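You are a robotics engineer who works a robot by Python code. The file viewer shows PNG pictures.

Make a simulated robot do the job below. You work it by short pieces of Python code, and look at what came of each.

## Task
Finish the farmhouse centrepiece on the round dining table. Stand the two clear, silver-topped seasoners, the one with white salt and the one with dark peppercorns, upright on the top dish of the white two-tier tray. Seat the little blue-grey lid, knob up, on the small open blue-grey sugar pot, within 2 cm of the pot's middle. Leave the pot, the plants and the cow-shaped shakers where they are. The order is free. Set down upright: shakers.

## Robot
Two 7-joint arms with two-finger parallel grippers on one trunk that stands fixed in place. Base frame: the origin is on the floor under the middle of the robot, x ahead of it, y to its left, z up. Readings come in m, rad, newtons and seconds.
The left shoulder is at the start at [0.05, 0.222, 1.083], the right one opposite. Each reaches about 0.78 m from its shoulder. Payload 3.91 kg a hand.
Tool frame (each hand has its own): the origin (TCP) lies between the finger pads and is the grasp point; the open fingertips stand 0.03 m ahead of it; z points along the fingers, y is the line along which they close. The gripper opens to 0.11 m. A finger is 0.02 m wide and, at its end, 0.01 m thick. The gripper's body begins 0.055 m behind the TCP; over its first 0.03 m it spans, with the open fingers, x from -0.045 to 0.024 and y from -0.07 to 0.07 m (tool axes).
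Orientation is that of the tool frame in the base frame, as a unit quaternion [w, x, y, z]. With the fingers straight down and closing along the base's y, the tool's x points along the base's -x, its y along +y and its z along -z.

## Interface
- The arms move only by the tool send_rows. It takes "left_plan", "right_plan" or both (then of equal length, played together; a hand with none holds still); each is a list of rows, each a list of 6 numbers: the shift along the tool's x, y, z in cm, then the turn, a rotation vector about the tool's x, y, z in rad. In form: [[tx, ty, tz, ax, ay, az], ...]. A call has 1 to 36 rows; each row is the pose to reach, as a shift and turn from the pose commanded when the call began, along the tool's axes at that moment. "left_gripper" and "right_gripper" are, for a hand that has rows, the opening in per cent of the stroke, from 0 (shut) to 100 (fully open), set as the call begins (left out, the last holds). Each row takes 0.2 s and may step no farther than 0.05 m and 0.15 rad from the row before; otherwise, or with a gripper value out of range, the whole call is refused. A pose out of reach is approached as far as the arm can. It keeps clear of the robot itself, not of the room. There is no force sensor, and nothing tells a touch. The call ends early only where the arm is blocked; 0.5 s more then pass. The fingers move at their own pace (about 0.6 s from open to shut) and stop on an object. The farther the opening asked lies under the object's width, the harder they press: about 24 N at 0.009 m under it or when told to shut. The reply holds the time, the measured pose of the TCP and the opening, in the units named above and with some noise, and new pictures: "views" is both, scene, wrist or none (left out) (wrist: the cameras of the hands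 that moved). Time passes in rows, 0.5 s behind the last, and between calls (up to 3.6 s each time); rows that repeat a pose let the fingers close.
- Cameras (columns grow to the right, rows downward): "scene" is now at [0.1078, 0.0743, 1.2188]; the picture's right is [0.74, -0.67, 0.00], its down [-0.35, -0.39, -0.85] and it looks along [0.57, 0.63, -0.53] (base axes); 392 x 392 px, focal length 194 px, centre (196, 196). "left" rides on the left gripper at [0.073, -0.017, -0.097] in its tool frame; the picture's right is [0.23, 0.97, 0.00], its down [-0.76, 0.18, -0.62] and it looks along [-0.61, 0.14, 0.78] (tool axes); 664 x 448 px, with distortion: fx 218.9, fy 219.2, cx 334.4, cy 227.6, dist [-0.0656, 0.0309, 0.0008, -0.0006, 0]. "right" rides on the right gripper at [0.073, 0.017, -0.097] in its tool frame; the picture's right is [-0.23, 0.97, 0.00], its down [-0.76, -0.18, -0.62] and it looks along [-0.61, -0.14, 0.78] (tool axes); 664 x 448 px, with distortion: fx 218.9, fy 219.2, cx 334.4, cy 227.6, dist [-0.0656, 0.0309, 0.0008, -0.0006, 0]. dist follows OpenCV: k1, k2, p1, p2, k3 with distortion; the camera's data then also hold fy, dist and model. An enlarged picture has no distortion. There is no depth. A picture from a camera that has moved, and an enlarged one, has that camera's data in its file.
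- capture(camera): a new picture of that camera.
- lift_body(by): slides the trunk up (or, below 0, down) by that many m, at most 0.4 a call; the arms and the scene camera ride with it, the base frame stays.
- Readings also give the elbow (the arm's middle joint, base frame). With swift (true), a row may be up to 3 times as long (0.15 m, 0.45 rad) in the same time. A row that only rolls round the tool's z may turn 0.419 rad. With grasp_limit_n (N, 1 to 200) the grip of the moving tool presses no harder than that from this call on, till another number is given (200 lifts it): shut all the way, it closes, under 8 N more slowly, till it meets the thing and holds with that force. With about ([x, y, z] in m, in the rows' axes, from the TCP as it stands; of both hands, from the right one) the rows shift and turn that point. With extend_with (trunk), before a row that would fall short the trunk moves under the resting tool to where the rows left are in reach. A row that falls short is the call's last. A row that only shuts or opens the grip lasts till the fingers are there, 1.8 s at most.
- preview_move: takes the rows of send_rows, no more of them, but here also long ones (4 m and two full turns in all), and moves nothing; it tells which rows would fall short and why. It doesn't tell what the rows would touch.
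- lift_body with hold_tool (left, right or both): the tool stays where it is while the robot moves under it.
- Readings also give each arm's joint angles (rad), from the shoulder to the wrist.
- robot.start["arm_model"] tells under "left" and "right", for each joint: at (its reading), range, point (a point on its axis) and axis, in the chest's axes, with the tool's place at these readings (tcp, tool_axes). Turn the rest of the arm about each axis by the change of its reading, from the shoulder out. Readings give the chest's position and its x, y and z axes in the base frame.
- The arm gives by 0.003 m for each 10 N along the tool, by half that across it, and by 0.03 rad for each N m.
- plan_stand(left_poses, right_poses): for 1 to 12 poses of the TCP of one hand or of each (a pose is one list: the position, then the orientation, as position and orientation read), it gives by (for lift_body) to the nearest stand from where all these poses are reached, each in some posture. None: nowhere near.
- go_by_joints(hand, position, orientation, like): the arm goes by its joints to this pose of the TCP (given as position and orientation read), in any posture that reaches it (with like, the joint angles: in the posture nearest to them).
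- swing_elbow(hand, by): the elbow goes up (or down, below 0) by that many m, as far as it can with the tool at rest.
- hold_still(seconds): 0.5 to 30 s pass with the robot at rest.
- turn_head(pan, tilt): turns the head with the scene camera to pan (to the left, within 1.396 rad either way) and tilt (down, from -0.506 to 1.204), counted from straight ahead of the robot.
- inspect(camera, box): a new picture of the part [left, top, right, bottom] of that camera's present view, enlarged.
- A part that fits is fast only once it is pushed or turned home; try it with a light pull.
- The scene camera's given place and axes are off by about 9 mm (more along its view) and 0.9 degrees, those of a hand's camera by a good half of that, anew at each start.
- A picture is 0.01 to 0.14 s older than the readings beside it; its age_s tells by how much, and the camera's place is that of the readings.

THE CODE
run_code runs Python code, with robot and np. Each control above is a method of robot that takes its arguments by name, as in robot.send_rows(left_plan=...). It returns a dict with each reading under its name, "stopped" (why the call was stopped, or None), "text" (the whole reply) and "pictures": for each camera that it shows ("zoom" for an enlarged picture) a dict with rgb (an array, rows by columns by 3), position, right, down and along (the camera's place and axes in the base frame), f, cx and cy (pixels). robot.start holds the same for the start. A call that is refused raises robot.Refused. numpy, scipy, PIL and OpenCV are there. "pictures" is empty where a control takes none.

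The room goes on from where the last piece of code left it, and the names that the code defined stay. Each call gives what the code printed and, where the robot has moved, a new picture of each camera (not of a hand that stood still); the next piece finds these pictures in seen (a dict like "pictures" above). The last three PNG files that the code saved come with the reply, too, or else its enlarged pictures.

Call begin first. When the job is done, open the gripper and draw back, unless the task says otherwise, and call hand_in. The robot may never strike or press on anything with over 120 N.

Request:
begin()

```text
The code runs in /workdir/runs/start0.
time: 0.0
left_position: [0.3104, 0.4111, 1.079]
left_orientation: [0.002, -0.001, 1.0, 0.0]
left_finger_gap: 0.1102
left_joint angles: [0.251, 2.059, 0.044, 1.909, 2.126, -1.688, 0.323]
left_elbow: [0.0317, 0.4865, 1.2239]
right_position: [0.3369, 0.0567, 1.1085]
right_orientation: [0.0, 0.0, 1.0, 0.0]
right_finger_gap: 0.1098
right_joint angles: [1.997, 0.052, -1.316, 1.511, -1.145, 1.848, -1.566]
right_elbow: [0.3186, -0.2205, 1.211]
trunk travel left (down, up): [-0.325, 0.157]
chest position: [-0.0, -0.0003, 1.0826]
chest axes: [[1.0, 0.0, 0.0], [0.0, 1.0, 0.0], [0.0, 0.0, 1.0]]
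head pan, tilt: [0.833, 0.553]
at 0 s; pictures: scene, right, left
```

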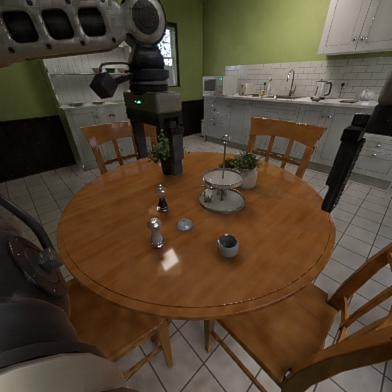

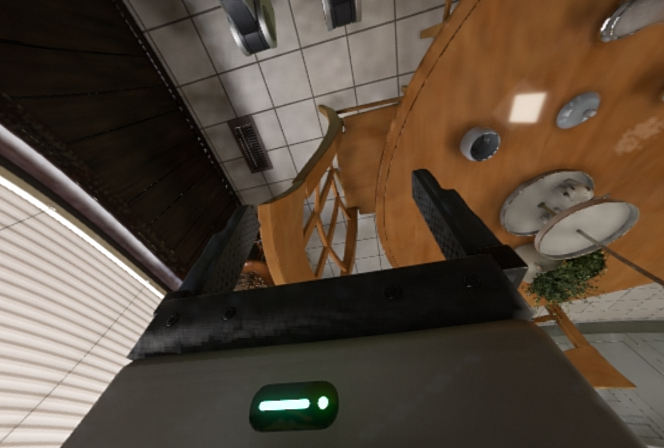

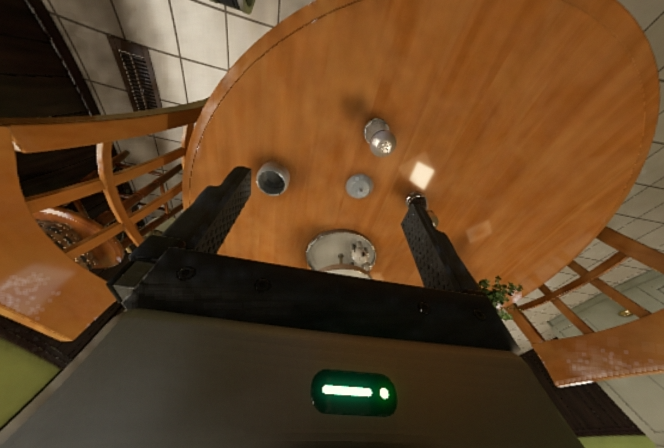

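```python
import numpy as np, cv2, json
from PIL import Image
print(robot.start.keys())
for k,v in robot.start.items():
    if k not in('pictures','text'): print(k, v)
for c,p in robot.start['pictures'].items():
    print(c,{k:v for k,v in p.items() if k!='rgb'})
r=robot.inspect(camera='scene', box=[135,125,275,265])
print(r['text'])
print({k:v for k,v in r['pictures']['zoom'].items() if k!='rgb'}, r['pictures']['zoom']['rgb'].shape)
Z1=r['pictures']['zoom']
```

```text
dict_keys(['stopped', 'text', 'time', 'left_position', 'left_orientation', 'left_finger_gap', 'left_joint angles', 'left_elbow', 'right_position', 'right_orientation', 'right_finger_gap', 'right_joint angles', 'right_elbow', 'trunk travel left (down, up)', 'chest position', 'chest axes', 'head pan, tilt', 'pictures', 'arm_model'])
stopped None
time 0.0
left_position [0.3104, 0.4111, 1.079]
left_orientation [0.002, -0.001, 1.0, 0.0]
left_finger_gap 0.1102
left_joint angles [0.251, 2.059, 0.044, 1.909, 2.126, -1.688, 0.323]
left_elbow [0.0317, 0.4865, 1.2239]
right_position [0.3369, 0.0567, 1.1085]
right_orientation [0.0, 0.0, 1.0, 0.0]
right_finger_gap 0.1098
right_joint angles [1.997, 0.052, -1.316, 1.511, -1.145, 1.848, -1.566]
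right_elbow [0.3186, -0.2205, 1.211]
trunk travel left (down, up) [-0.325, 0.157]
chest position [-0.0, -0.0003, 1.0826]
chest axes [[1.0, 0.0, 0.0], [0.0, 1.0, 0.0], [0.0, 0.0, 1.0]]
head pan, tilt [0.833, 0.553]
arm_model {'left': {'at': [0.25063, 2.05984, 0.04416, 1.90904, 2.12599, -1.68791, 0.32236], 'range': [[-1.15192, 2.96706], [-0.40143, 2.56563], [-2.56563, 2.56563], [0.03491, 2.51327], [-2.86234, 2.86234], [-2.00713, 2.00713], [-3.00197, 3.00197]], 'point': [[0.05, 0.1578, 0.0], [0.05, 0.2222, 0.0], [0.0396, 0.3011, 0.0406], [0.0345, 0.4845, 0.1411], [0.1255, 0.4723, 0.1625], [0.3101, 0.411, 0.1857], [0.3102, 0.4111, 0.1307]], 'axis': [[0.0, -1.0, 0.0], [0.9688, 0.0, 0.248], [0.1165, -0.8828, -0.4551], [0.2615, 0.4693, -0.8434], [-0.9425, 0.3126, -0.1183], [-0.3147, -0.9492, -0.0008], [-0.0017, -0.0003, 1.0]], 'slides': [False, False, False, False, False, False, False], 'tcp': [0.3104, 0.4111, -0.0043], 'tool_axes': [[-1.0, -0.0022, -0.0017], [-0.0022, 1.0, 0.0003], [0.0017, 0.0003, -1.0]]}, 'right': {'at': [1.99596, 0.05271, -1.31633, 1.51215, -1.14563, 1.84848, -1.56573], 'range': [[-1.15192, 2.96706], [-0.40143, 2.56563], [-2.56563, 2.56563], [0.03491, 2.51327], [-2.86234, 2.86234], [-2.00713, 2.00713], [-3.00197, 3.00197]], 'point': [[0.05, -0.1578, 0.0], [0.05, -0.2222, 0.0], [0.1312, -0.2269, 0.0368], [0.3196, -0.2186, 0.1276], [0.3374, -0.1321, 0.1608], [0.3366, 0.0562, 0.2145], [0.3366, 0.0562, 0.1595]], 'axis': [[0.0, -1.0, 0.0], [0.4125, 0.0, -0.911], [0.9097, -0.0526, 0.4119], [-0.4113, -0.2515, 0.8761], [-0.0041, 0.9617, 0.2741], [-1.0, -0.0043, 0.0002], [-0.0002, -0.0001, -1.0]], 'slides': [False, False, False, False, False, False, False], 'tcp': [0.3366, 0.0562, 0.0245], 'tool_axes': [[-1.0, 0.0008, 0.0002], [0.0008, 1.0, -0.0001], [-0.0002, -0.0001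, -1.0]]}}
scene {'position': array([0.1078, 0.0743, 1.2188]), 'right': array([ 0.7395, -0.6732,  0.    ]), 'down': array([-0.3536, -0.3884, -0.851 ]), 'along': array([ 0.5729,  0.6293, -0.5252]), 'f': 193.8, 'cx': 196.0, 'cy': 196.0, 'age_s': 0.079}
right {'position': array([0.2633, 0.0728, 1.2042]), 'right': array([ 2.256e-01,  9.742e-01, -5.000e-04]), 'down': array([ 0.7618, -0.1761,  0.6235]), 'along': array([ 0.6074, -0.141 , -0.7818]), 'f': 218.9, 'cx': 334.4, 'cy': 227.6, 'fy': 219.2, 'dist': array([-0.0656,  0.0309,  0.0008, -0.0006,  0.    ]), 'model': 'radial', 'age_s': 0.086}
left {'position': array([0.2379, 0.3943, 1.1753]), 'right': array([-2.299e-01,  9.732e-01, -7.000e-04]), 'down': array([0.7596, 0.1799, 0.6251]), 'along': array([ 0.6085,  0.1432, -0.7805]), 'f': 218.9, 'cx': 334.4, 'cy': 227.6, 'fy': 219.2, 'dist': array([-0.0656,  0.0309,  0.0008, -0.0006,  0.    ]), 'model': 'radial', 'age_s': 0.098}
2.80 times; it has an f, cx and cy of its own
{'position': array([0.1078, 0.0743, 1.2188]), 'right': array([ 0.7395, -0.6732,  0.    ]), 'down': array([-0.3536, -0.3884, -0.851 ]), 'along': array([ 0.5729,  0.6293, -0.5252]), 'f': 542.6, 'cx': 170.8, 'cy': 198.8, 'age_s': 0.079} (392, 392, 3)
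at 0 s; pictures: 002_zoom.png
```

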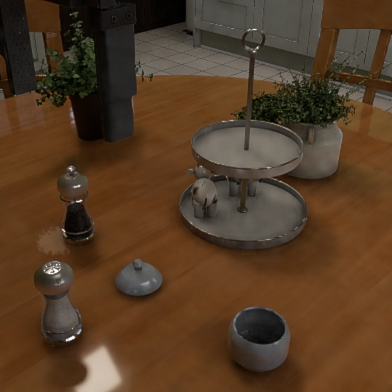

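```python
from scipy.spatial.transform import Rotation as Rot
def ray(p,u,v):
    if 'dist' in p and p.get('dist') is not None:
        K=np.array([[p['f'],0,p['cx']],[0,p['fy'],p['cy']],[0,0,1]])
        xy=cv2.undistortPointsIter(np.array([[[u,v]]],float),K,np.array(p['dist']),None,None,(cv2.TERM_CRITERIA_COUNT|cv2.TERM_CRITERIA_EPS,100,1e-9))[0,0]
    else:
        xy=((u-p['cx'])/p['f'],(v-p['cy'])/p.get('fy',p['f']))
    d=xy[0]*np.array(p['right'])+xy[1]*np.array(p['down'])+np.array(p['along'])
    return np.array(p['position']),d/np.linalg.norm(d)
def onz(p,u,v,z):
    o,d=ray(p,u,v); return o+d*(z-o[2])/d[2]
def tri(*obs):
    A=np.zeros((3,3));b=np.zeros(3);rs=[]
    for p,u,v in obs:
        o,d=ray(p,u,v);M=np.eye(3)-np.outer(d,d);A+=M;b+=M@o;rs.append((o,M))
    X=np.linalg.solve(A,b)
    return X.round(4),[round(float(np.linalg.norm(M@(X-o))),4) for o,M in rs]
def proj(p,X):
    X=np.atleast_2d(X)-np.array(p['position'])
    c=np.stack([X@p['right'],X@p['down'],X@p['along']],1)
    x=c[:,0]/c[:,2];y=c[:,1]/c[:,2]
    if p.get('dist') is not None:
        k1,k2,p1,p2,k3=p['dist'];r2=x*x+y*y;s=1+k1*r2+k2*r2**2+k3*r2**3
        x,y=x*s+2*p1*x*y+p2*(r2+2*x*x),y*s+p1*(r2+2*y*y)+2*p2*x*y
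    return np.stack([x*p['f']+p['cx'],y*p.get('fy',p['f'])+p['cy']],1)
def zoom(cam,box,name=None,up=1):
    r=robot.inspect(camera=cam,box=[int(b) for b in box]);p=r['pictures']['zoom']
    if up!=1:
        p=dict(p);p['rgb']=cv2.resize(p['rgb'],None,fx=up,fy=up,interpolation=cv2.INTER_CUBIC)
        p['f']*=up;p['cx']=(p['cx']+.5)*up-.5;p['cy']=(p['cy']+.5)*up-.5
        if 'fy' in p:p['fy']*=up
    if name: Image.fromarray(p['rgb']).save(name+'.png')
    return p
ZL=zoom('left',[240,100,460,290],'zl',1.5)
ZR=zoom('right',[450,0,664,300],'zr',2)
ZS=zoom('scene',[135,125,275,265],'zs',2.5)
for p in (ZL,ZR,ZS): print({k:v for k,v in p.items() if k!='rgb'},p['rgb'].shape)
```

```text
{'position': array([0.2379, 0.3943, 1.1753]), 'right': array([-2.299e-01,  9.732e-01, -7.000e-04]), 'down': array([0.7596, 0.1799, 0.6251]), 'along': array([ 0.6085,  0.1432, -0.7805]), 'f': 750.5999999999999, 'cx': 441.54999999999995, 'cy': 452.20000000000005, 'age_s': 0.098} (670, 996, 3)
{'position': array([0.2633, 0.0728, 1.2042]), 'right': array([ 2.256e-01,  9.742e-01, -5.000e-04]), 'down': array([ 0.7618, -0.1761,  0.6235]), 'along': array([ 0.6074, -0.141 , -0.7818]), 'f': 631.6, 'cx': 23.7, 'cy': 678.7, 'age_s': 0.086} (894, 1328, 3)
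{'position': array([0.1078, 0.0743, 1.2188]), 'right': array([ 0.7395, -0.6732,  0.    ]), 'down': array([-0.3536, -0.3884, -0.851 ]), 'along': array([ 0.5729,  0.6293, -0.5252]), 'f': 1356.5, 'cx': 427.75, 'cy': 497.75, 'age_s': 0.079} (980, 980, 3)
at 0 s; pictures: zl.png, zr.png, zs.png
```

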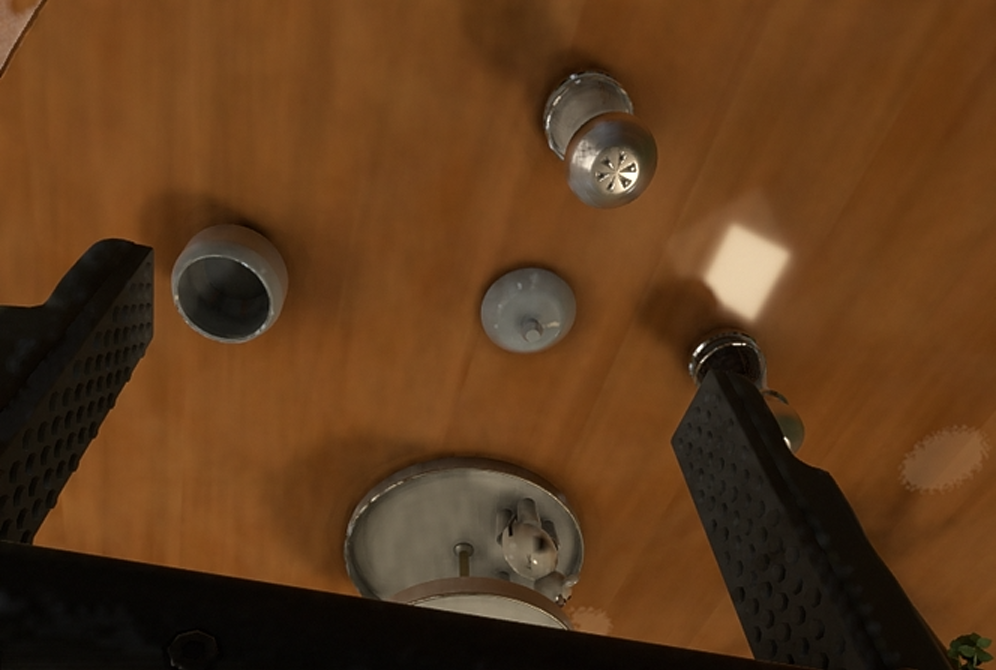

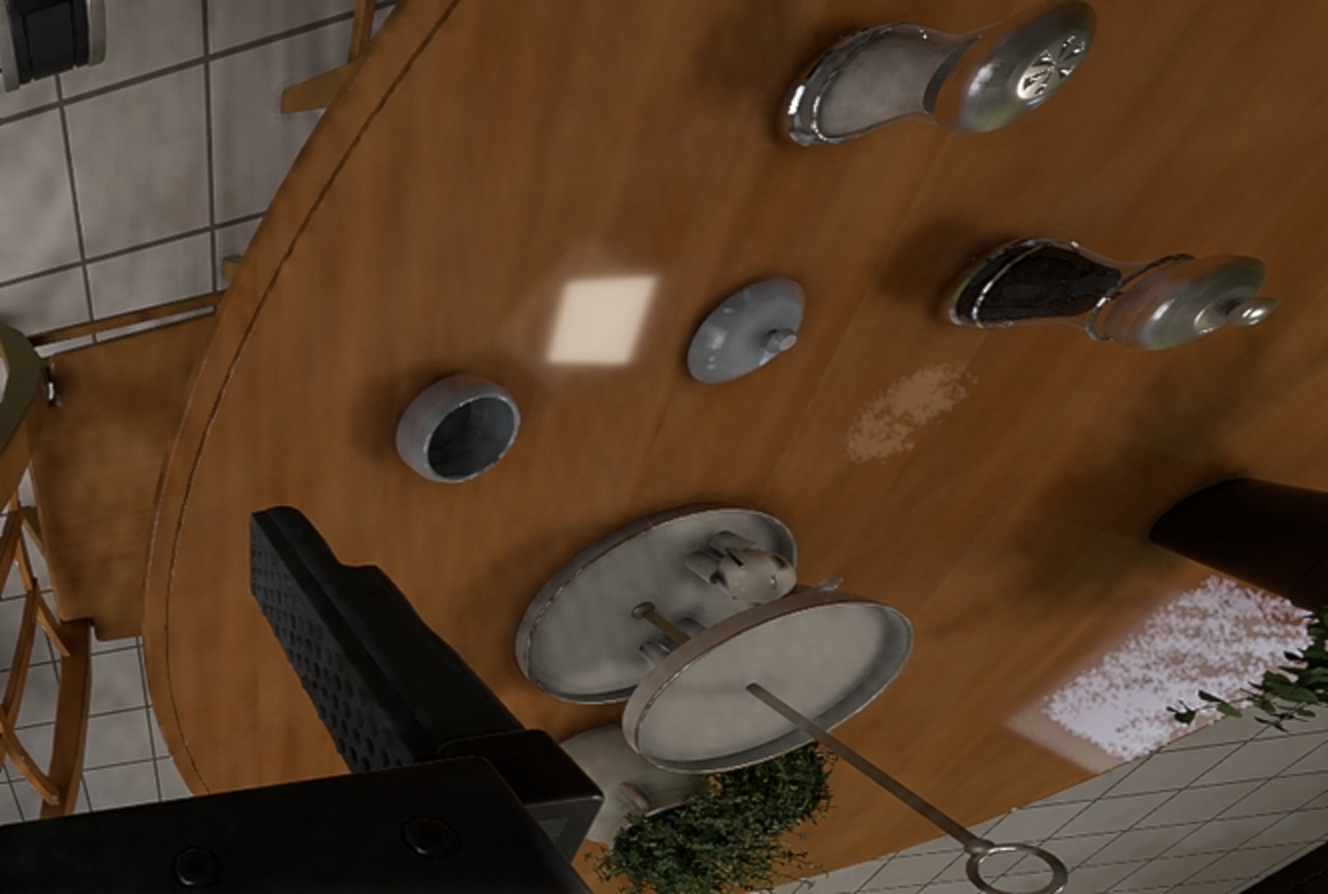

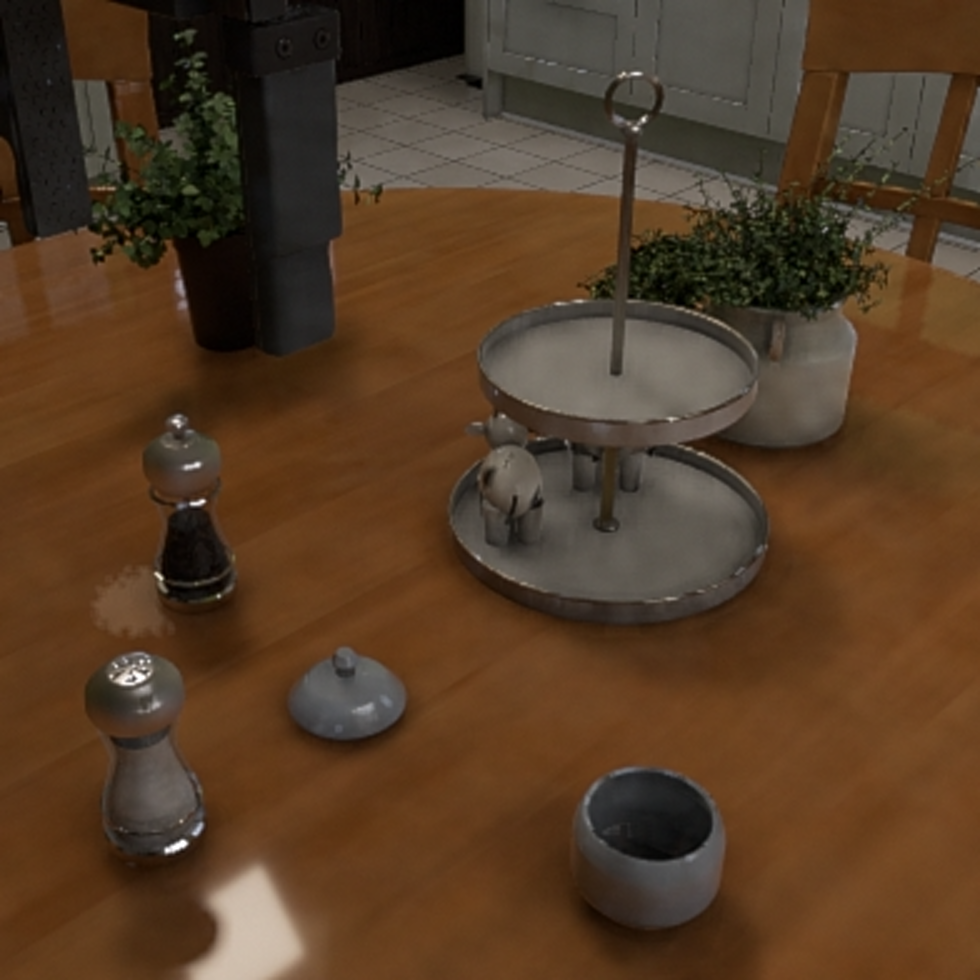

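```python
print('salt top',tri((ZL,617,171),(ZR,1052,66),(ZS,129,669)))
print('salt top LR',tri((ZL,617,171),(ZR,1052,66)))
print('knob top',tri((ZL,533,334),(ZR,787,340),(ZS,344,654)))
print('knob top LR',tri((ZL,533,334),(ZR,787,340)))
print('pot rim c',tri((ZL,225,298),(ZR,473,438),(ZS,650,814)))
print('pot rim c',tri((ZL,225,298),(ZR,473,438)))
print('rod base',tri((ZL,463,550),(ZR,643,610),(ZS,606,524)))
print('rod base',tri((ZL,463,550),(ZR,643,610)))
print('rod at top dish',tri((ZR,751,688),(ZS,616,373)))
print('ring base',tri((ZR,975,846),(ZS,632,128)))
print('pepper knob',tri((ZR,1255,311),(ZS,178,425)))
print('pepper base',tri((ZL,727,365),(ZR,985,285),(ZS,196,585)))
print('salt base',tri((ZL,587,117),(ZR,825,95),(ZS,155,830)))
```

```text
salt top (array([0.323 , 0.4932, 0.8486]), [0.0023, 0.0043, 0.0059])
salt top LR (array([0.3254, 0.4933, 0.8434]), [0.0008, 0.0008])
knob top (array([0.4384, 0.4961, 0.7925]), [0.0002, 0.0045, 0.0046])
knob top LR (array([0.4413, 0.4976, 0.7852]), [0.001, 0.001])
pot rim c (array([0.455 , 0.3204, 0.8003]), [0.003, 0.0028, 0.005])
pot rim c (array([0.455 , 0.3213, 0.795 ]), [0.0, 0.0])
rod base (array([0.6481, 0.5069, 0.7699]), [0.0027, 0.006, 0.0072])
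rod base (array([0.6548, 0.51  , 0.7587]), [0.0005, 0.0005])
rod at top dish (array([0.6456, 0.5035, 0.8735]), [0.0076, 0.0076])
ring base (array([0.6491, 0.5082, 1.0061]), [0.0108, 0.0108])
pepper knob (array([0.4513, 0.6549, 0.8525]), [0.0057, 0.0057])
pepper base (array([0.4461, 0.6363, 0.7574]), [0.0037, 0.0062, 0.0078])
salt base (array([0.3257, 0.4964, 0.7508]), [0.0026, 0.003, 0.0051])
at 0 s; pictures: none, as the robot has not moved
```

```python
from scipy.optimize import least_squares
AM=robot.start['arm_model']
S={k:v for k,v in robot.start.items() if k not in('pictures',)}
def upd(r):
    for k,v in r.items():
        if k!='pictures': S[k]=v
    return r
def q2R(q): return Rot.from_quat([q[1],q[2],q[3],q[0]]).as_matrix()
def R2q(R):
    x,y,z,w=Rot.from_matrix(R).as_quat(); return [float(w),float(x),float(y),float(z)]
def fk(h,q,chest=None,pts=False):
    m=AM[h];R=np.eye(3);t=np.zeros(3);P=[]
    c=np.array(S['chest position'] if chest is None else chest)
    for i in range(7):
        a=np.array(m['axis'][i]);a=a/np.linalg.norm(a);p=np.array(m['point'][i])
        P.append(R@p+t+c)
        Ri=Rot.from_rotvec(a*(q[i]-m['at'][i])).as_matrix()
        t=t+R@(p-Ri@p);R=R@Ri
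    pos=R@np.array(m['tcp'])+t+c;Rt=R@np.array(m['tool_axes']).T
    return (pos,Rt,np.array(P)) if pts else (pos,Rt)
def ik(h,pos,R,q0,chest=None,w=0.002):
    rg=np.array(AM[h]['range'])
    def f(q):
        p,Rt=fk(h,q,chest)
        return np.r_[p-pos,0.2*Rot.from_matrix(R.T@Rt).as_rotvec(),w*(q-q0)]
    q0=np.array(q0,float)
    s=least_squares(f,np.clip(q0,rg[:,0]+.06,rg[:,1]-.06),bounds=(rg[:,0]+.05,rg[:,1]-.05))
    return s.x,np.linalg.norm(s.fun[:6])
def ori(yaw,pitch,camup=True):
    # fingers point along yaw (deg), pitch deg below the horizontal
    y,p=np.radians([yaw,pitch])
    z=np.array([np.cos(y)*np.cos(p),np.sin(y)*np.cos(p),-np.sin(p)])
    x=np.array([np.cos(y)*np.sin(p),np.sin(y)*np.sin(p),np.cos(p)])
    if not camup:x=-x
    return np.stack([x,np.cross(z,x),z],1)
def cur(h): return np.array(S[h+'_position']),q2R(S[h+'_orientation'])
np.set_printoptions(precision=4,suppress=True,linewidth=150)
print(fk('left',S['left_joint angles']))
rng=np.random.default_rng(0)
rg=np.array(AM['left']['range'])
for name,pos,yaw,pit in [('salt',[.325,.494,.82],40,35),('pep',[.448,.64,.82],40,35),('dishA',[.607,.50,.94],10,35),('dishB',[.64,.465,.94],50,35),('dishC',[.63,.55,.94],10,35),('lid',[.44,.497,.80],30,90),('pot',[.455,.321,.84],30,90)]:
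    print(name)
    sols=[]
    for k in range(14):
        q,e=ik('left',np.array(pos),ori(yaw,pit),rng.uniform(rg[:,0],rg[:,1])*0.7+0.3*rg.mean(1),w=0.0005)
        if e<0.003: sols.append(q)
    for q in sols[:6]: print('  ',q.round(2),'elbow',fk('left',q,pts=True)[2][3].round(2))
```

```text
(array([0.3104, 0.4108, 1.0782]), array([[-1.    , -0.0027,  0.0019],
       [-0.0027,  1.    , -0.0005],
       [-0.0019, -0.0005, -1.    ]]))
salt
   [-0.28  0.11  0.69  2.29  0.13 -1.17 -2.95] elbow [-0.02  0.27  0.8 ]
   [ 0.55  1.79 -1.36  2.29 -0.04 -1.07 -1.02] elbow [0.03 0.52 1.12]
   [ 1.1   1.79 -1.84  2.29 -0.03 -1.06 -1.16] elbow [0.01 0.52 1.1 ]
   [ 0.57  1.78 -1.38  2.29 -0.04 -1.07 -1.03] elbow [0.03 0.52 1.12]
   [ 0.13  1.83 -1.    2.29 -0.06 -1.07 -0.9 ] elbow [0.05 0.51 1.14]
pep
   [ 1.31  0.06  1.82  1.53  2.81  0.94 -1.41] elbow [0.33 0.26 1.  ]
   [ 1.62  0.2   2.15  1.53  2.73  0.81 -1.84] elbow [0.34 0.3  1.09]
   [ 0.96  0.04  1.45  1.53 -0.19 -1.04  2.15] elbow [0.29 0.25 0.91]
   [-0.14  1.45 -0.24  1.53  0.4  -0.64 -1.74] elbow [0.06 0.52 1.04]
   [ 1.39  1.53 -1.91  1.53 -2.78  0.59  1.61] elbow [0.08 0.52 1.07]
   [ 1.31  0.06  1.82  1.53  2.81  0.94 -1.41] elbow [0.33 0.26 1.  ]
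dishA
   [-1.1   2.    0.78  1.38 -1.97  0.4   0.79] elbow [0.18 0.49 1.13]
   [ 0.74  1.01 -0.41  1.38 -2.3   0.93  0.27] elbow [0.18 0.47 0.97]
   [ 1.21  1.22 -1.19  1.38 -2.11  0.69  0.51] elbow [0.17 0.49 1.05]
   [ 2.13  0.22  2.52  1.38 -1.1  -0.58  1.19] elbow [0.3  0.3  1.22]
   [ 0.91  0.14  0.73  1.38  0.03 -1.35  2.51] elbow [0.29 0.28 0.91]
   [ 1.04  0.03  0.94  1.38 -0.14 -1.34  2.32] elbow [0.31 0.25 0.94]
dishB
   [ 0.9   0.35 -0.08  1.2   2.81  1.36  0.7 ] elbow [0.28 0.32 0.92]
   [ 1.23 -0.28  1.09  1.2   1.93  0.83  0.11] elbow [0.33 0.16 1.  ]
   [0.96 0.   0.45 1.2  2.38 1.17 0.37] elbow [0.3  0.23 0.93]
   [ 1.2   0.78 -1.03  1.2  -2.81  1.36  1.22] elbow [0.26 0.42 1.01]
   [ 1.43  0.83 -1.44  1.2  -2.61  1.29  1.38] elbow [0.26 0.43 1.05]
   [ 1.44  0.83 -1.46  1.2  -2.6   1.28  1.39] elbow [0.26 0.43 1.06]
dishC
   [ 1.35  0.1   1.33  1.08 -0.43 -1.16  2.05] elbow [0.34 0.27 1.02]
   [ 1.69  0.12  1.89  1.08 -0.85 -0.95  1.73] elbow [0.34 0.28 1.11]
   [ 1.    1.03 -0.69  1.08 -2.07  0.79  0.07] elbow [0.2  0.47 1.01]
   [ 1.34  0.1   1.32  1.08 -0.42 -1.16  2.06] elbow [0.34 0.27 1.02]
   [ 1.44  0.09  1.48  1.08  2.6   1.11 -1.18] elbow [0.34 0.27 1.05]
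   [ 1.11  1.08 -0.92  1.08 -1.97  0.72  0.12] elbow [0.19 0.48 1.02]
lid
   [-1.1   2.06  0.5   1.33  1.99 -1.02 -2.61] elbow [0.19 0.48 1.13]
   [ 1.59 -0.    1.92  1.33  1.46  1.24 -0.78] elbow [0.35 0.24 1.08]
   [ 0.84  0.14  0.86  1.33  2.56  1.96 -0.45] elbow [0.28 0.28 0.9 ]
   [ 0.84  0.14  0.86  1.33 -0.58 -1.96  2.69] elbow [0.28 0.28 0.9 ]
   [ 0.52  0.73  0.07  1.33  0.62 -1.94 -2.85] elbow [0.18 0.42 0.9 ]
   [ 1.23  1.25 -1.42  1.33 -1.63  1.37  0.6 ] elbow [0.16 0.5  1.05]
pot
   [ 0.72  0.79 -0.5   1.68 -2.13  1.96  0.99] elbow [0.21 0.43 0.93]
   [ 0.96  0.97 -0.9   1.68 -1.89  1.74  1.09] elbow [0.2  0.46 0.99]
   [ 1.44  1.06 -1.56  1.68  1.49 -1.47 -1.99] elbow [0.21 0.47 1.06]
   [ 1.46  1.06 -1.59  1.68 -1.64  1.46  1.15] elbow [0.21 0.47 1.06]
   [-0.89  2.52  0.28  1.68 -0.91  0.8   0.93] elbow [0.25 0.39 1.22]
   [ 0.72  0.79 -0.5   1.68 -2.13  1.96  0.99] elbow [0.21 0.43 0.93]
at 0 s; pictures: none, as the robot has not moved
```

```python
def rows_to(h,way,step=0.025,astep=0.10,hold=1,ease=True):
    p0,R0=cur(h);rows=[];pa,Ra=p0,R0
    for pb,Rb in way:
        pb=np.array(pb,float);Rb=Ra if Rb is None else Rb
        rv=Rot.from_matrix(Ra.T@Rb).as_rotvec()
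        n=max(1,int(np.ceil(max(np.linalg.norm(pb-pa)/step,np.linalg.norm(rv)/astep)*(1.3 if ease else 1))))
        for i in range(1,n+1):
            s=i/n
            if ease: s=0.5*s+0.5*(0.5-0.5*np.cos(np.pi*s))
            p=pa+(pb-pa)*s;R=Ra@Rot.from_rotvec(rv*s).as_matrix()
            rows.append([float(v) for v in np.r_[100*R0.T@(p-p0),Rot.from_matrix(R0.T@R).as_rotvec()]])
        pa,Ra=pb,Rb
    return rows+[rows[-1]]*hold
def rep(h):
    p,R=cur(h);print(h,'pos',p,'z',R[:,2].round(3),'y',R[:,1].round(3),'gap',S[h+'_finger_gap'],'q',S[h+'_joint angles'],'elbow',S[h+'_elbow'],'chest z',S['chest position'][2],'stopped',S['stopped'])
def go(h,pos,R=None,grip=None,step=0.025,astep=0.10,hold=1,check=True,quiet=False,**kw):
    rows=rows_to(h,[(pos,R)],step,astep,hold)
    assert len(rows)<=36,len(rows)
    a={h+'_plan':rows}
    if grip is not None:a[h+'_gripper']=grip
    r=upd(robot.send_rows(**a,**kw))
    if not quiet or r['stopped']: rep(h)
    if check and (r['stopped'] or np.linalg.norm(cur(h)[0]-pos)>0.008): print(r['text']);raise RuntimeError('short')
    return r
def prev(h,way):
    rows=rows_to(h,way,0.2,0.6,0,False)
    r=robot.preview_move(**{h+'_plan':rows});print(r['text']);return r
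def cap(cam):
    r=robot.capture(camera=cam);return r['pictures'][cam]
def look(cam,X,half,name=None,up=1):
    p=cap(cam);u,v=proj(p,np.array(X))[0];H,W=p['rgb'].shape[:2]
    hw=half*(W/H)
    box=[max(0,u-hw),max(0,v-half),min(W,u+hw),min(H,v+half)]
    z=zoom(cam,box,name,up);z['tool']=cur(cam) if cam!='scene' else None
    return z
prev('left',[([0.42,0.47,1.02],ori(0,100,False))])
r=go('left',np.array([0.42,0.47,1.02]),ori(0,100,False))
print(r['text'])
```

```text
every row is in reach
left pos [0.4198 0.4694 1.0195] z [-0.177 -0.    -0.984] y [-0.002  1.     0.   ] gap 0.1102 q [-0.552, 2.251, 0.312, 1.309, 2.215, -1.602, -0.012] elbow [0.1669, 0.4521, 1.2366] chest z 1.0826 stopped None
time: 2.1
left_position: [0.4198, 0.4694, 1.0195]
left_orientation: [-0.089, -0.001, 0.996, 0.0]
left_finger_gap: 0.1102
left_joint angles: [-0.552, 2.251, 0.312, 1.309, 2.215, -1.602, -0.012]
left_elbow: [0.1669, 0.4521, 1.2366]
right_position: [0.3368, 0.0567, 1.1086]
right_orientation: [0.0, 0.0, 1.0, 0.0]
right_finger_gap: 0.1098
right_joint angles: [1.997, 0.052, -1.316, 1.511, -1.145, 1.848, -1.566]
right_elbow: [0.3186, -0.2205, 1.211]
left joints allow a turn about the tool's z of: [2.967, -3.142]
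trunk travel left (down, up): [-0.325, 0.157]
chest position: [-0.0001, -0.0003, 1.0826]
chest axes: [[1.0, 0.0, 0.0002], [0.0, 1.0, 0.0], [-0.0002, 0.0, 1.0]]
head pan, tilt: [0.833, 0.553]
at 2 s; pictures: scene, left
```

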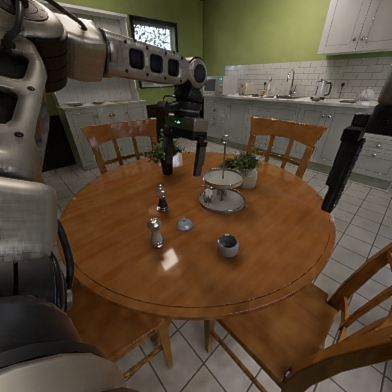

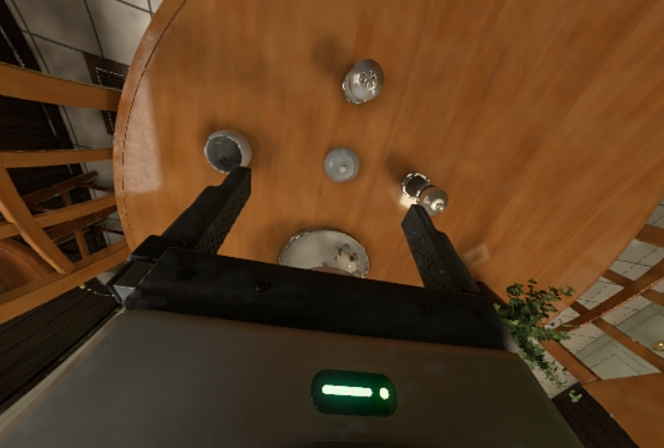

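```python
V={}
V['a']=zoom('left',[190,40,470,280],'va',2);V['a']['tool']=cur('left')
go('left',np.array([0.30,0.42,0.98]),ori(10,80,False))
V['b']=zoom('left',[190,40,470,280],'vb',2);V['b']['tool']=cur('left')
```

```text
left pos [0.2983 0.4211 0.9806] z [ 0.171  0.033 -0.985] y [-0.176  0.984  0.003] gap 0.1102 q [0.574, 2.084, -0.541, 2.199, 1.885, -1.25, 0.515] elbow [-0.0114, 0.4848, 1.2085] chest z 1.0831 stopped None
at 4 s; pictures: scene, left, va.png, vb.png
```

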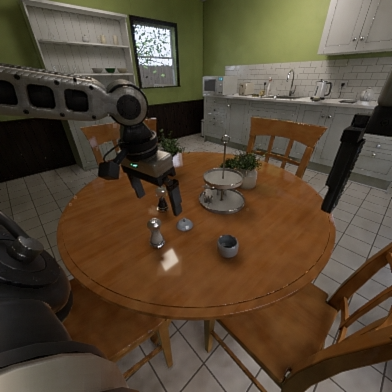

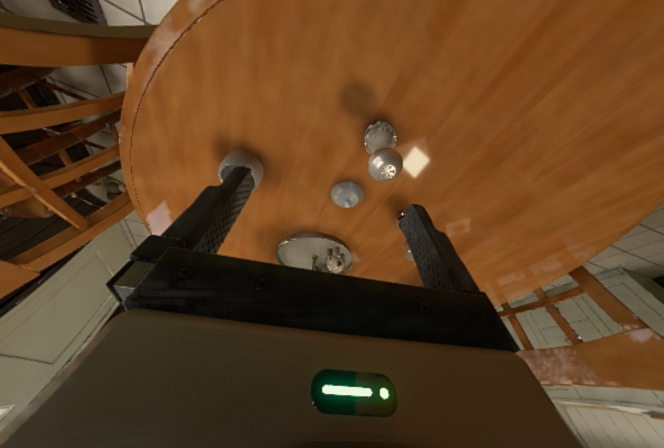

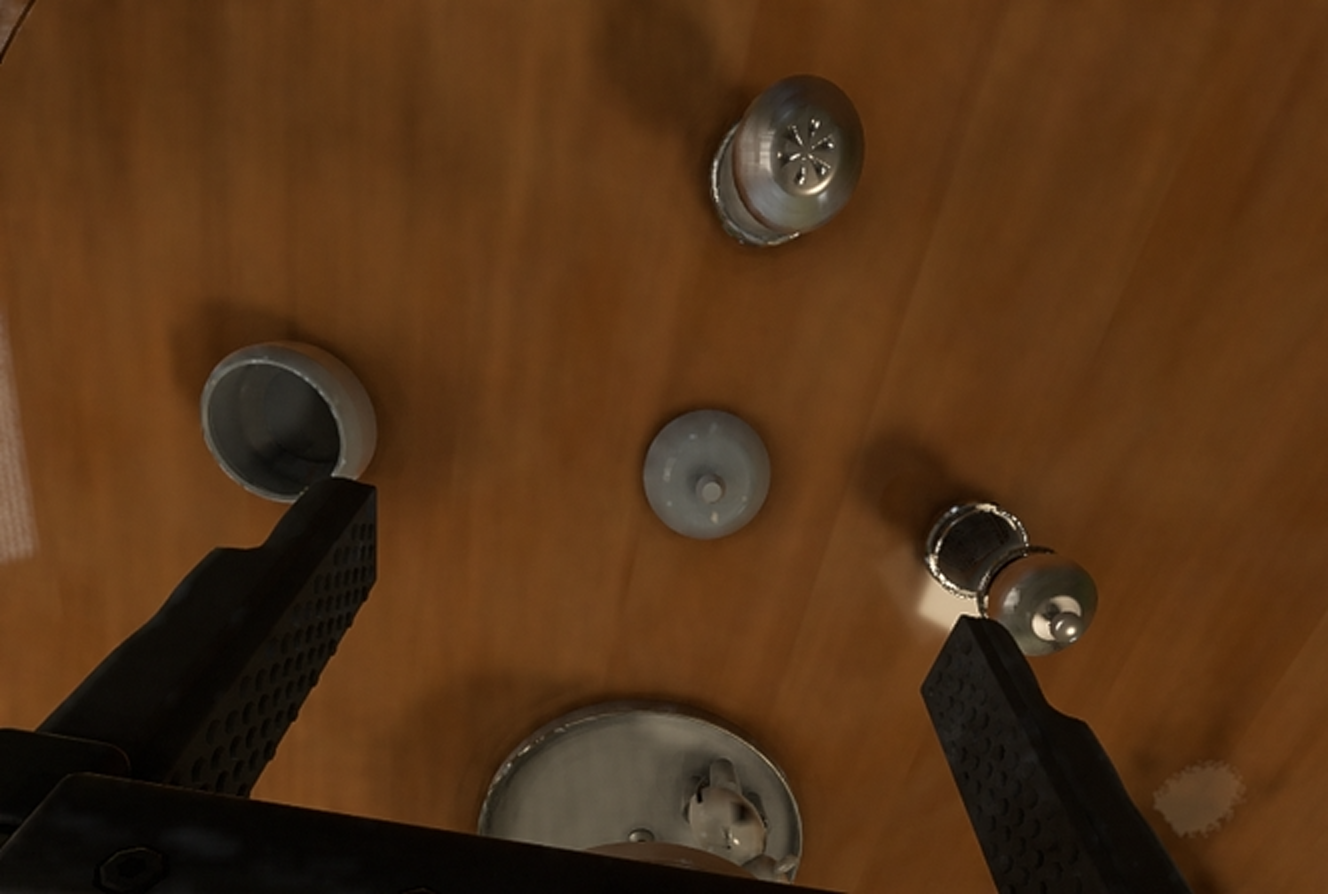

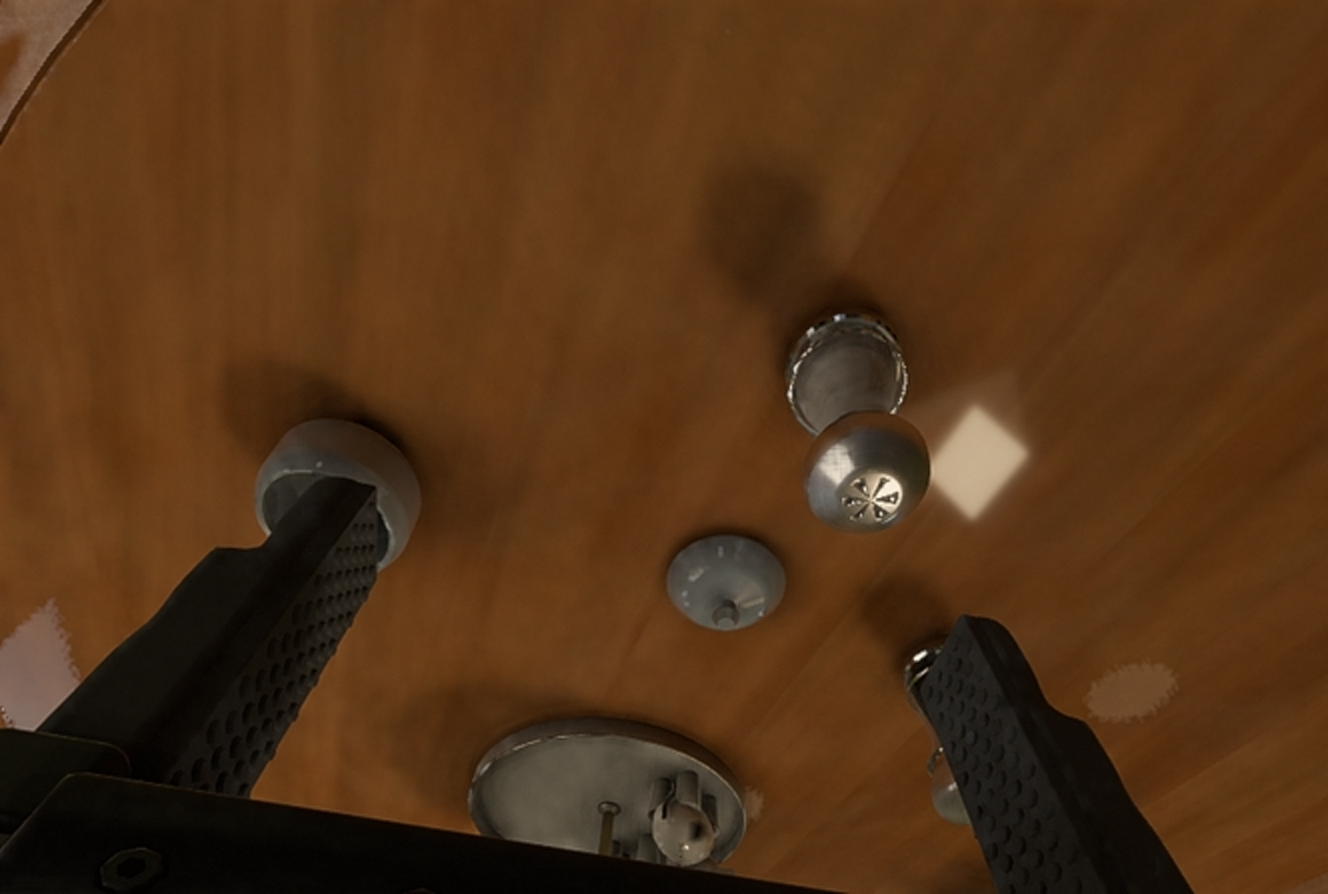

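```python
go('left',np.array([0.40,0.45,1.03]),ori(0,90,False))
for yw in (60,120,200):
    print(yw, ik('left',np.array([0.40,0.45,1.03]),ori(yw,90,False),S['left_joint angles']))
```

```text
left pos [0.4035 0.4498 1.0289] z [ 0.002 -0.004 -1.   ] y [ 0.004  1.    -0.004] gap 0.1102 q [-0.307, 2.103, 0.286, 1.574, 2.08, -1.511, 0.143] elbow [0.1156, 0.4764, 1.2267] chest z 1.0831 stopped None
60 (array([-0.2418,  2.2399,  0.0926,  1.5856,  2.2261, -1.393 ,  1.1173]), np.float64(2.7889335708508e-05))
120 (array([-0.2582,  2.5156, -0.1792,  1.5858,  2.5599, -1.1984,  1.9481]), np.float64(5.0065419395528806e-05))
200 (array([-0.4069,  1.9732,  0.5225,  1.5861,  1.9408, -1.6441, -2.5805]), np.float64(7.381979607433177e-05))
at 6 s; pictures: scene, left
```

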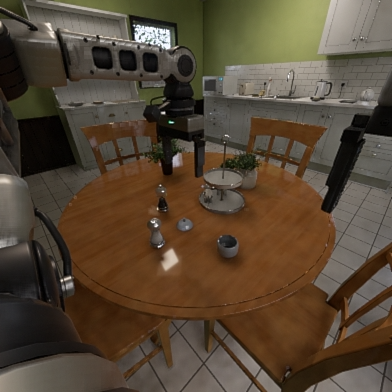

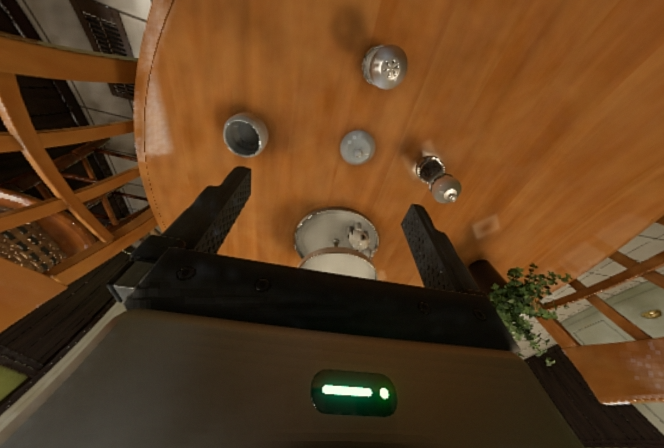

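```python
V['c']=zoom('left',[190,30,480,280],'vc',2);V['c']['tool']=cur('left')
go('left',np.array([0.42,0.47,1.03]),ori(-80,90,False))
V['d']=zoom('left',[170,0,520,280],'vd',2);V['d']['tool']=cur('left')
go('left',np.array([0.42,0.47,1.03]),ori(25,85,True))
V['e']=zoom('left',[170,0,520,280],'ve',2);V['e']['tool']=cur('left')
```

```text
left pos [0.4187 0.4691 1.0295] z [ 0.  0. -1.] y [0.984 0.176 0.   ] gap 0.1102 q [-0.459, 2.049, 0.482, 1.454, 1.993, -1.595, -1.286] elbow [0.1317, 0.4809, 1.2058] chest z 1.0831 stopped None
left pos [0.4196 0.4702 1.0298] z [ 0.076  0.037 -0.996] y [ 0.424 -0.906 -0.002] gap 0.1102 q [-0.461, 1.962, 0.576, 1.529, 1.869, -1.593, -2.538] elbow [0.1199, 0.4931, 1.1868] chest z 1.0831 stopped None
at 14 s; pictures: scene, left, vc.png, vd.png, ve.png
```

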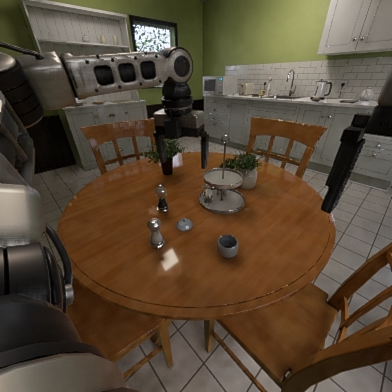

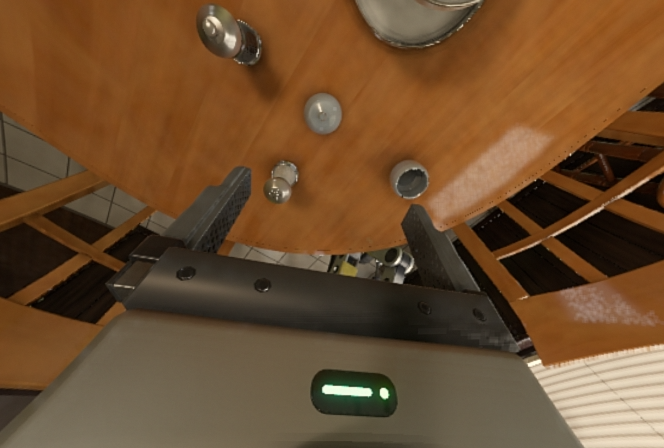

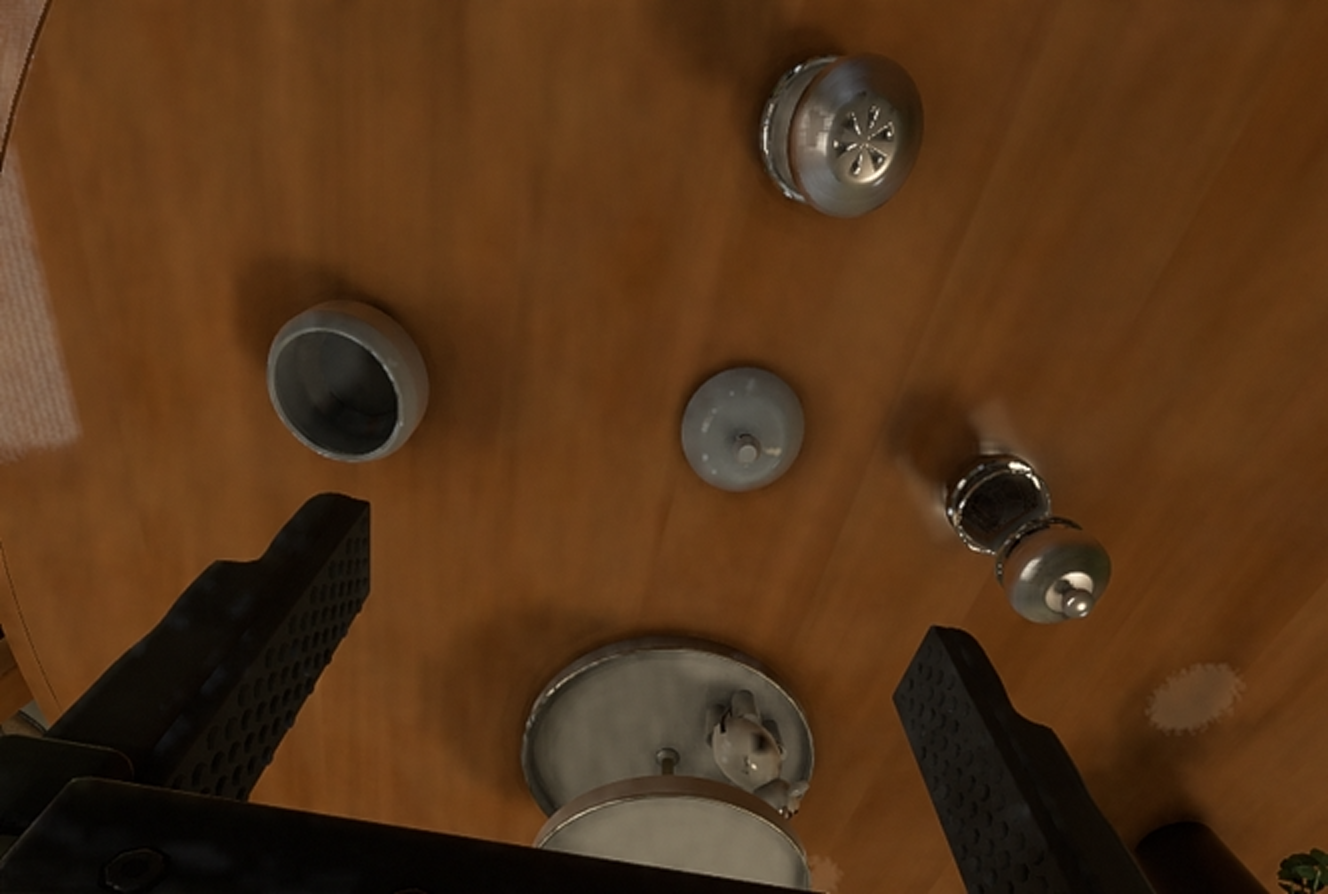

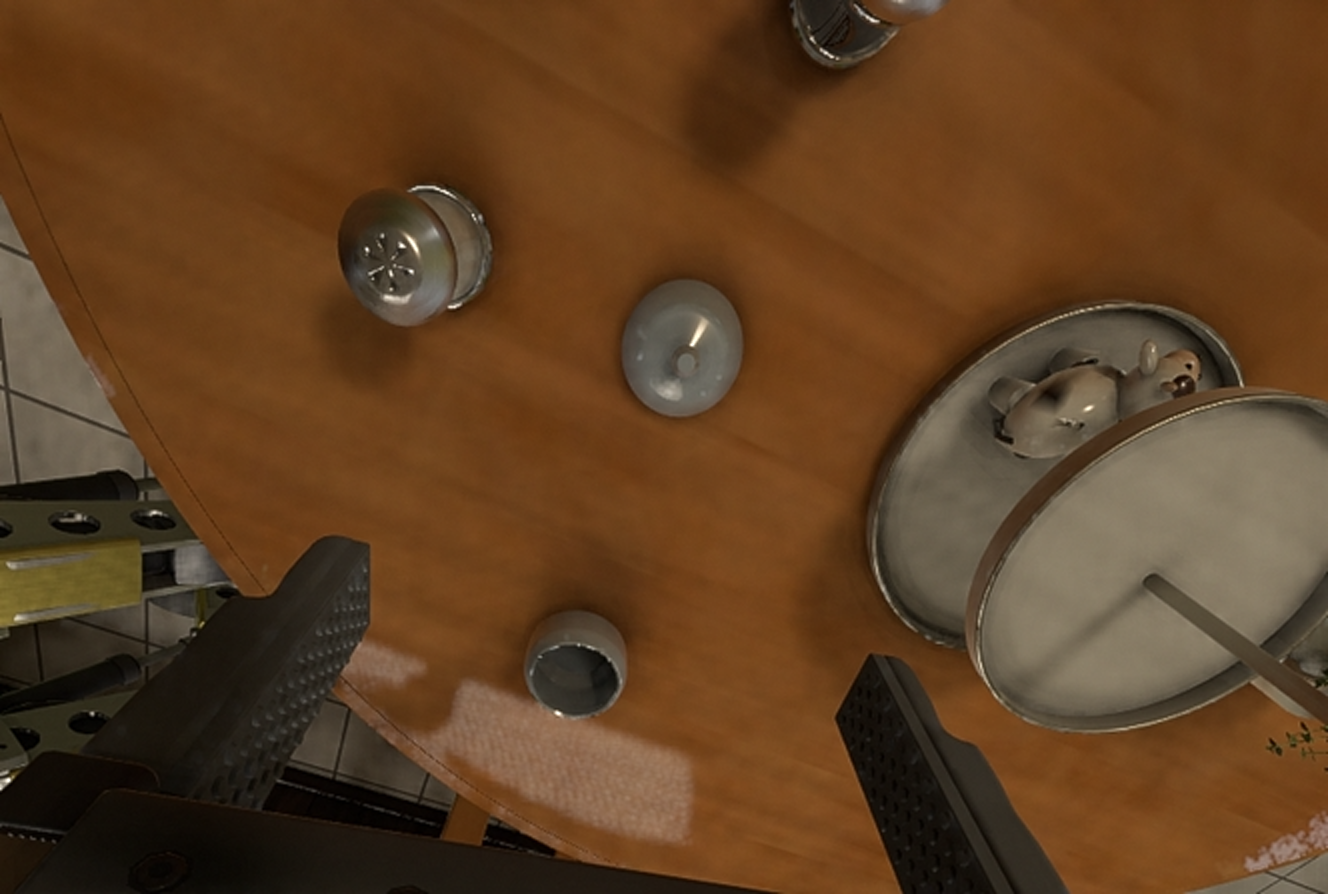

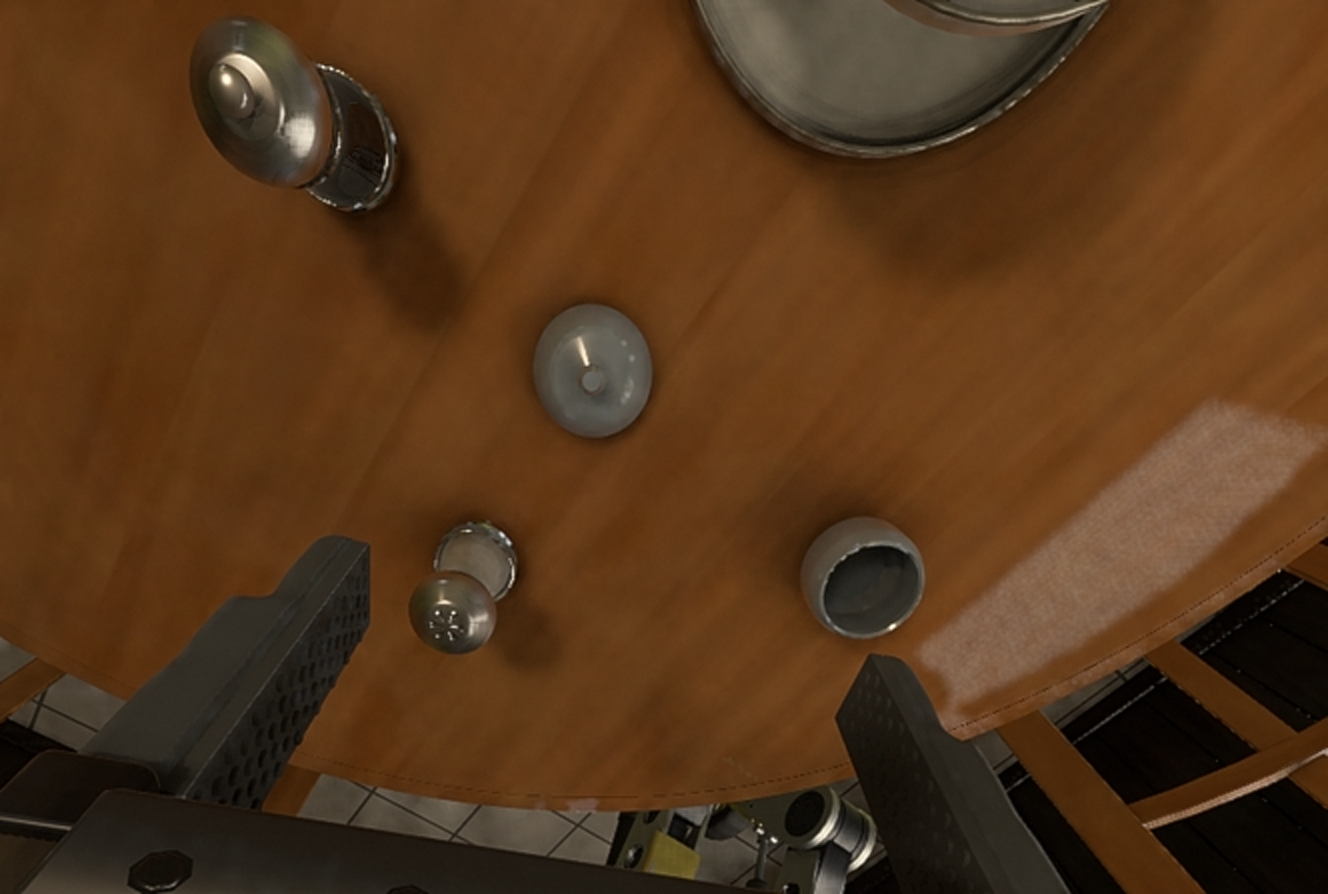

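```python
prev('left',[([0.48,0.49,1.0],ori(20,40))])
go('left',np.array([0.48,0.49,1.0]),ori(20,40))
V['f']=zoom('left',[130,0,540,290],'vf',2);V['f']['tool']=cur('left')
prev('left',[([0.39,0.45,0.95],ori(30,35))])
go('left',np.array([0.39,0.45,0.95]),ori(30,35))
V['g']=zoom('left',[130,0,540,290],'vg',2);V['g']['tool']=cur('left')
```

```text
every row is in reach
left pos [0.4806 0.4888 1.0008] z [ 0.718  0.262 -0.644] y [ 0.34  -0.94  -0.003] gap 0.1102 q [-0.342, 1.567, 0.48, 1.922, 1.012, -1.052, -2.318] elbow [0.0656, 0.5204, 1.0857] chest z 1.0831 stopped None
every row is in reach
left pos [0.3893 0.4524 0.9498] z [ 0.712  0.411 -0.569] y [ 0.499 -0.867 -0.003] gap 0.1102 q [-0.475, 1.103, 0.599, 2.375, 0.517, -1.37, -2.166] elbow [0.0087, 0.4932, 0.9669] chest z 1.0831 stopped None
at 19 s; pictures: scene, left, vf.png, vg.png
```

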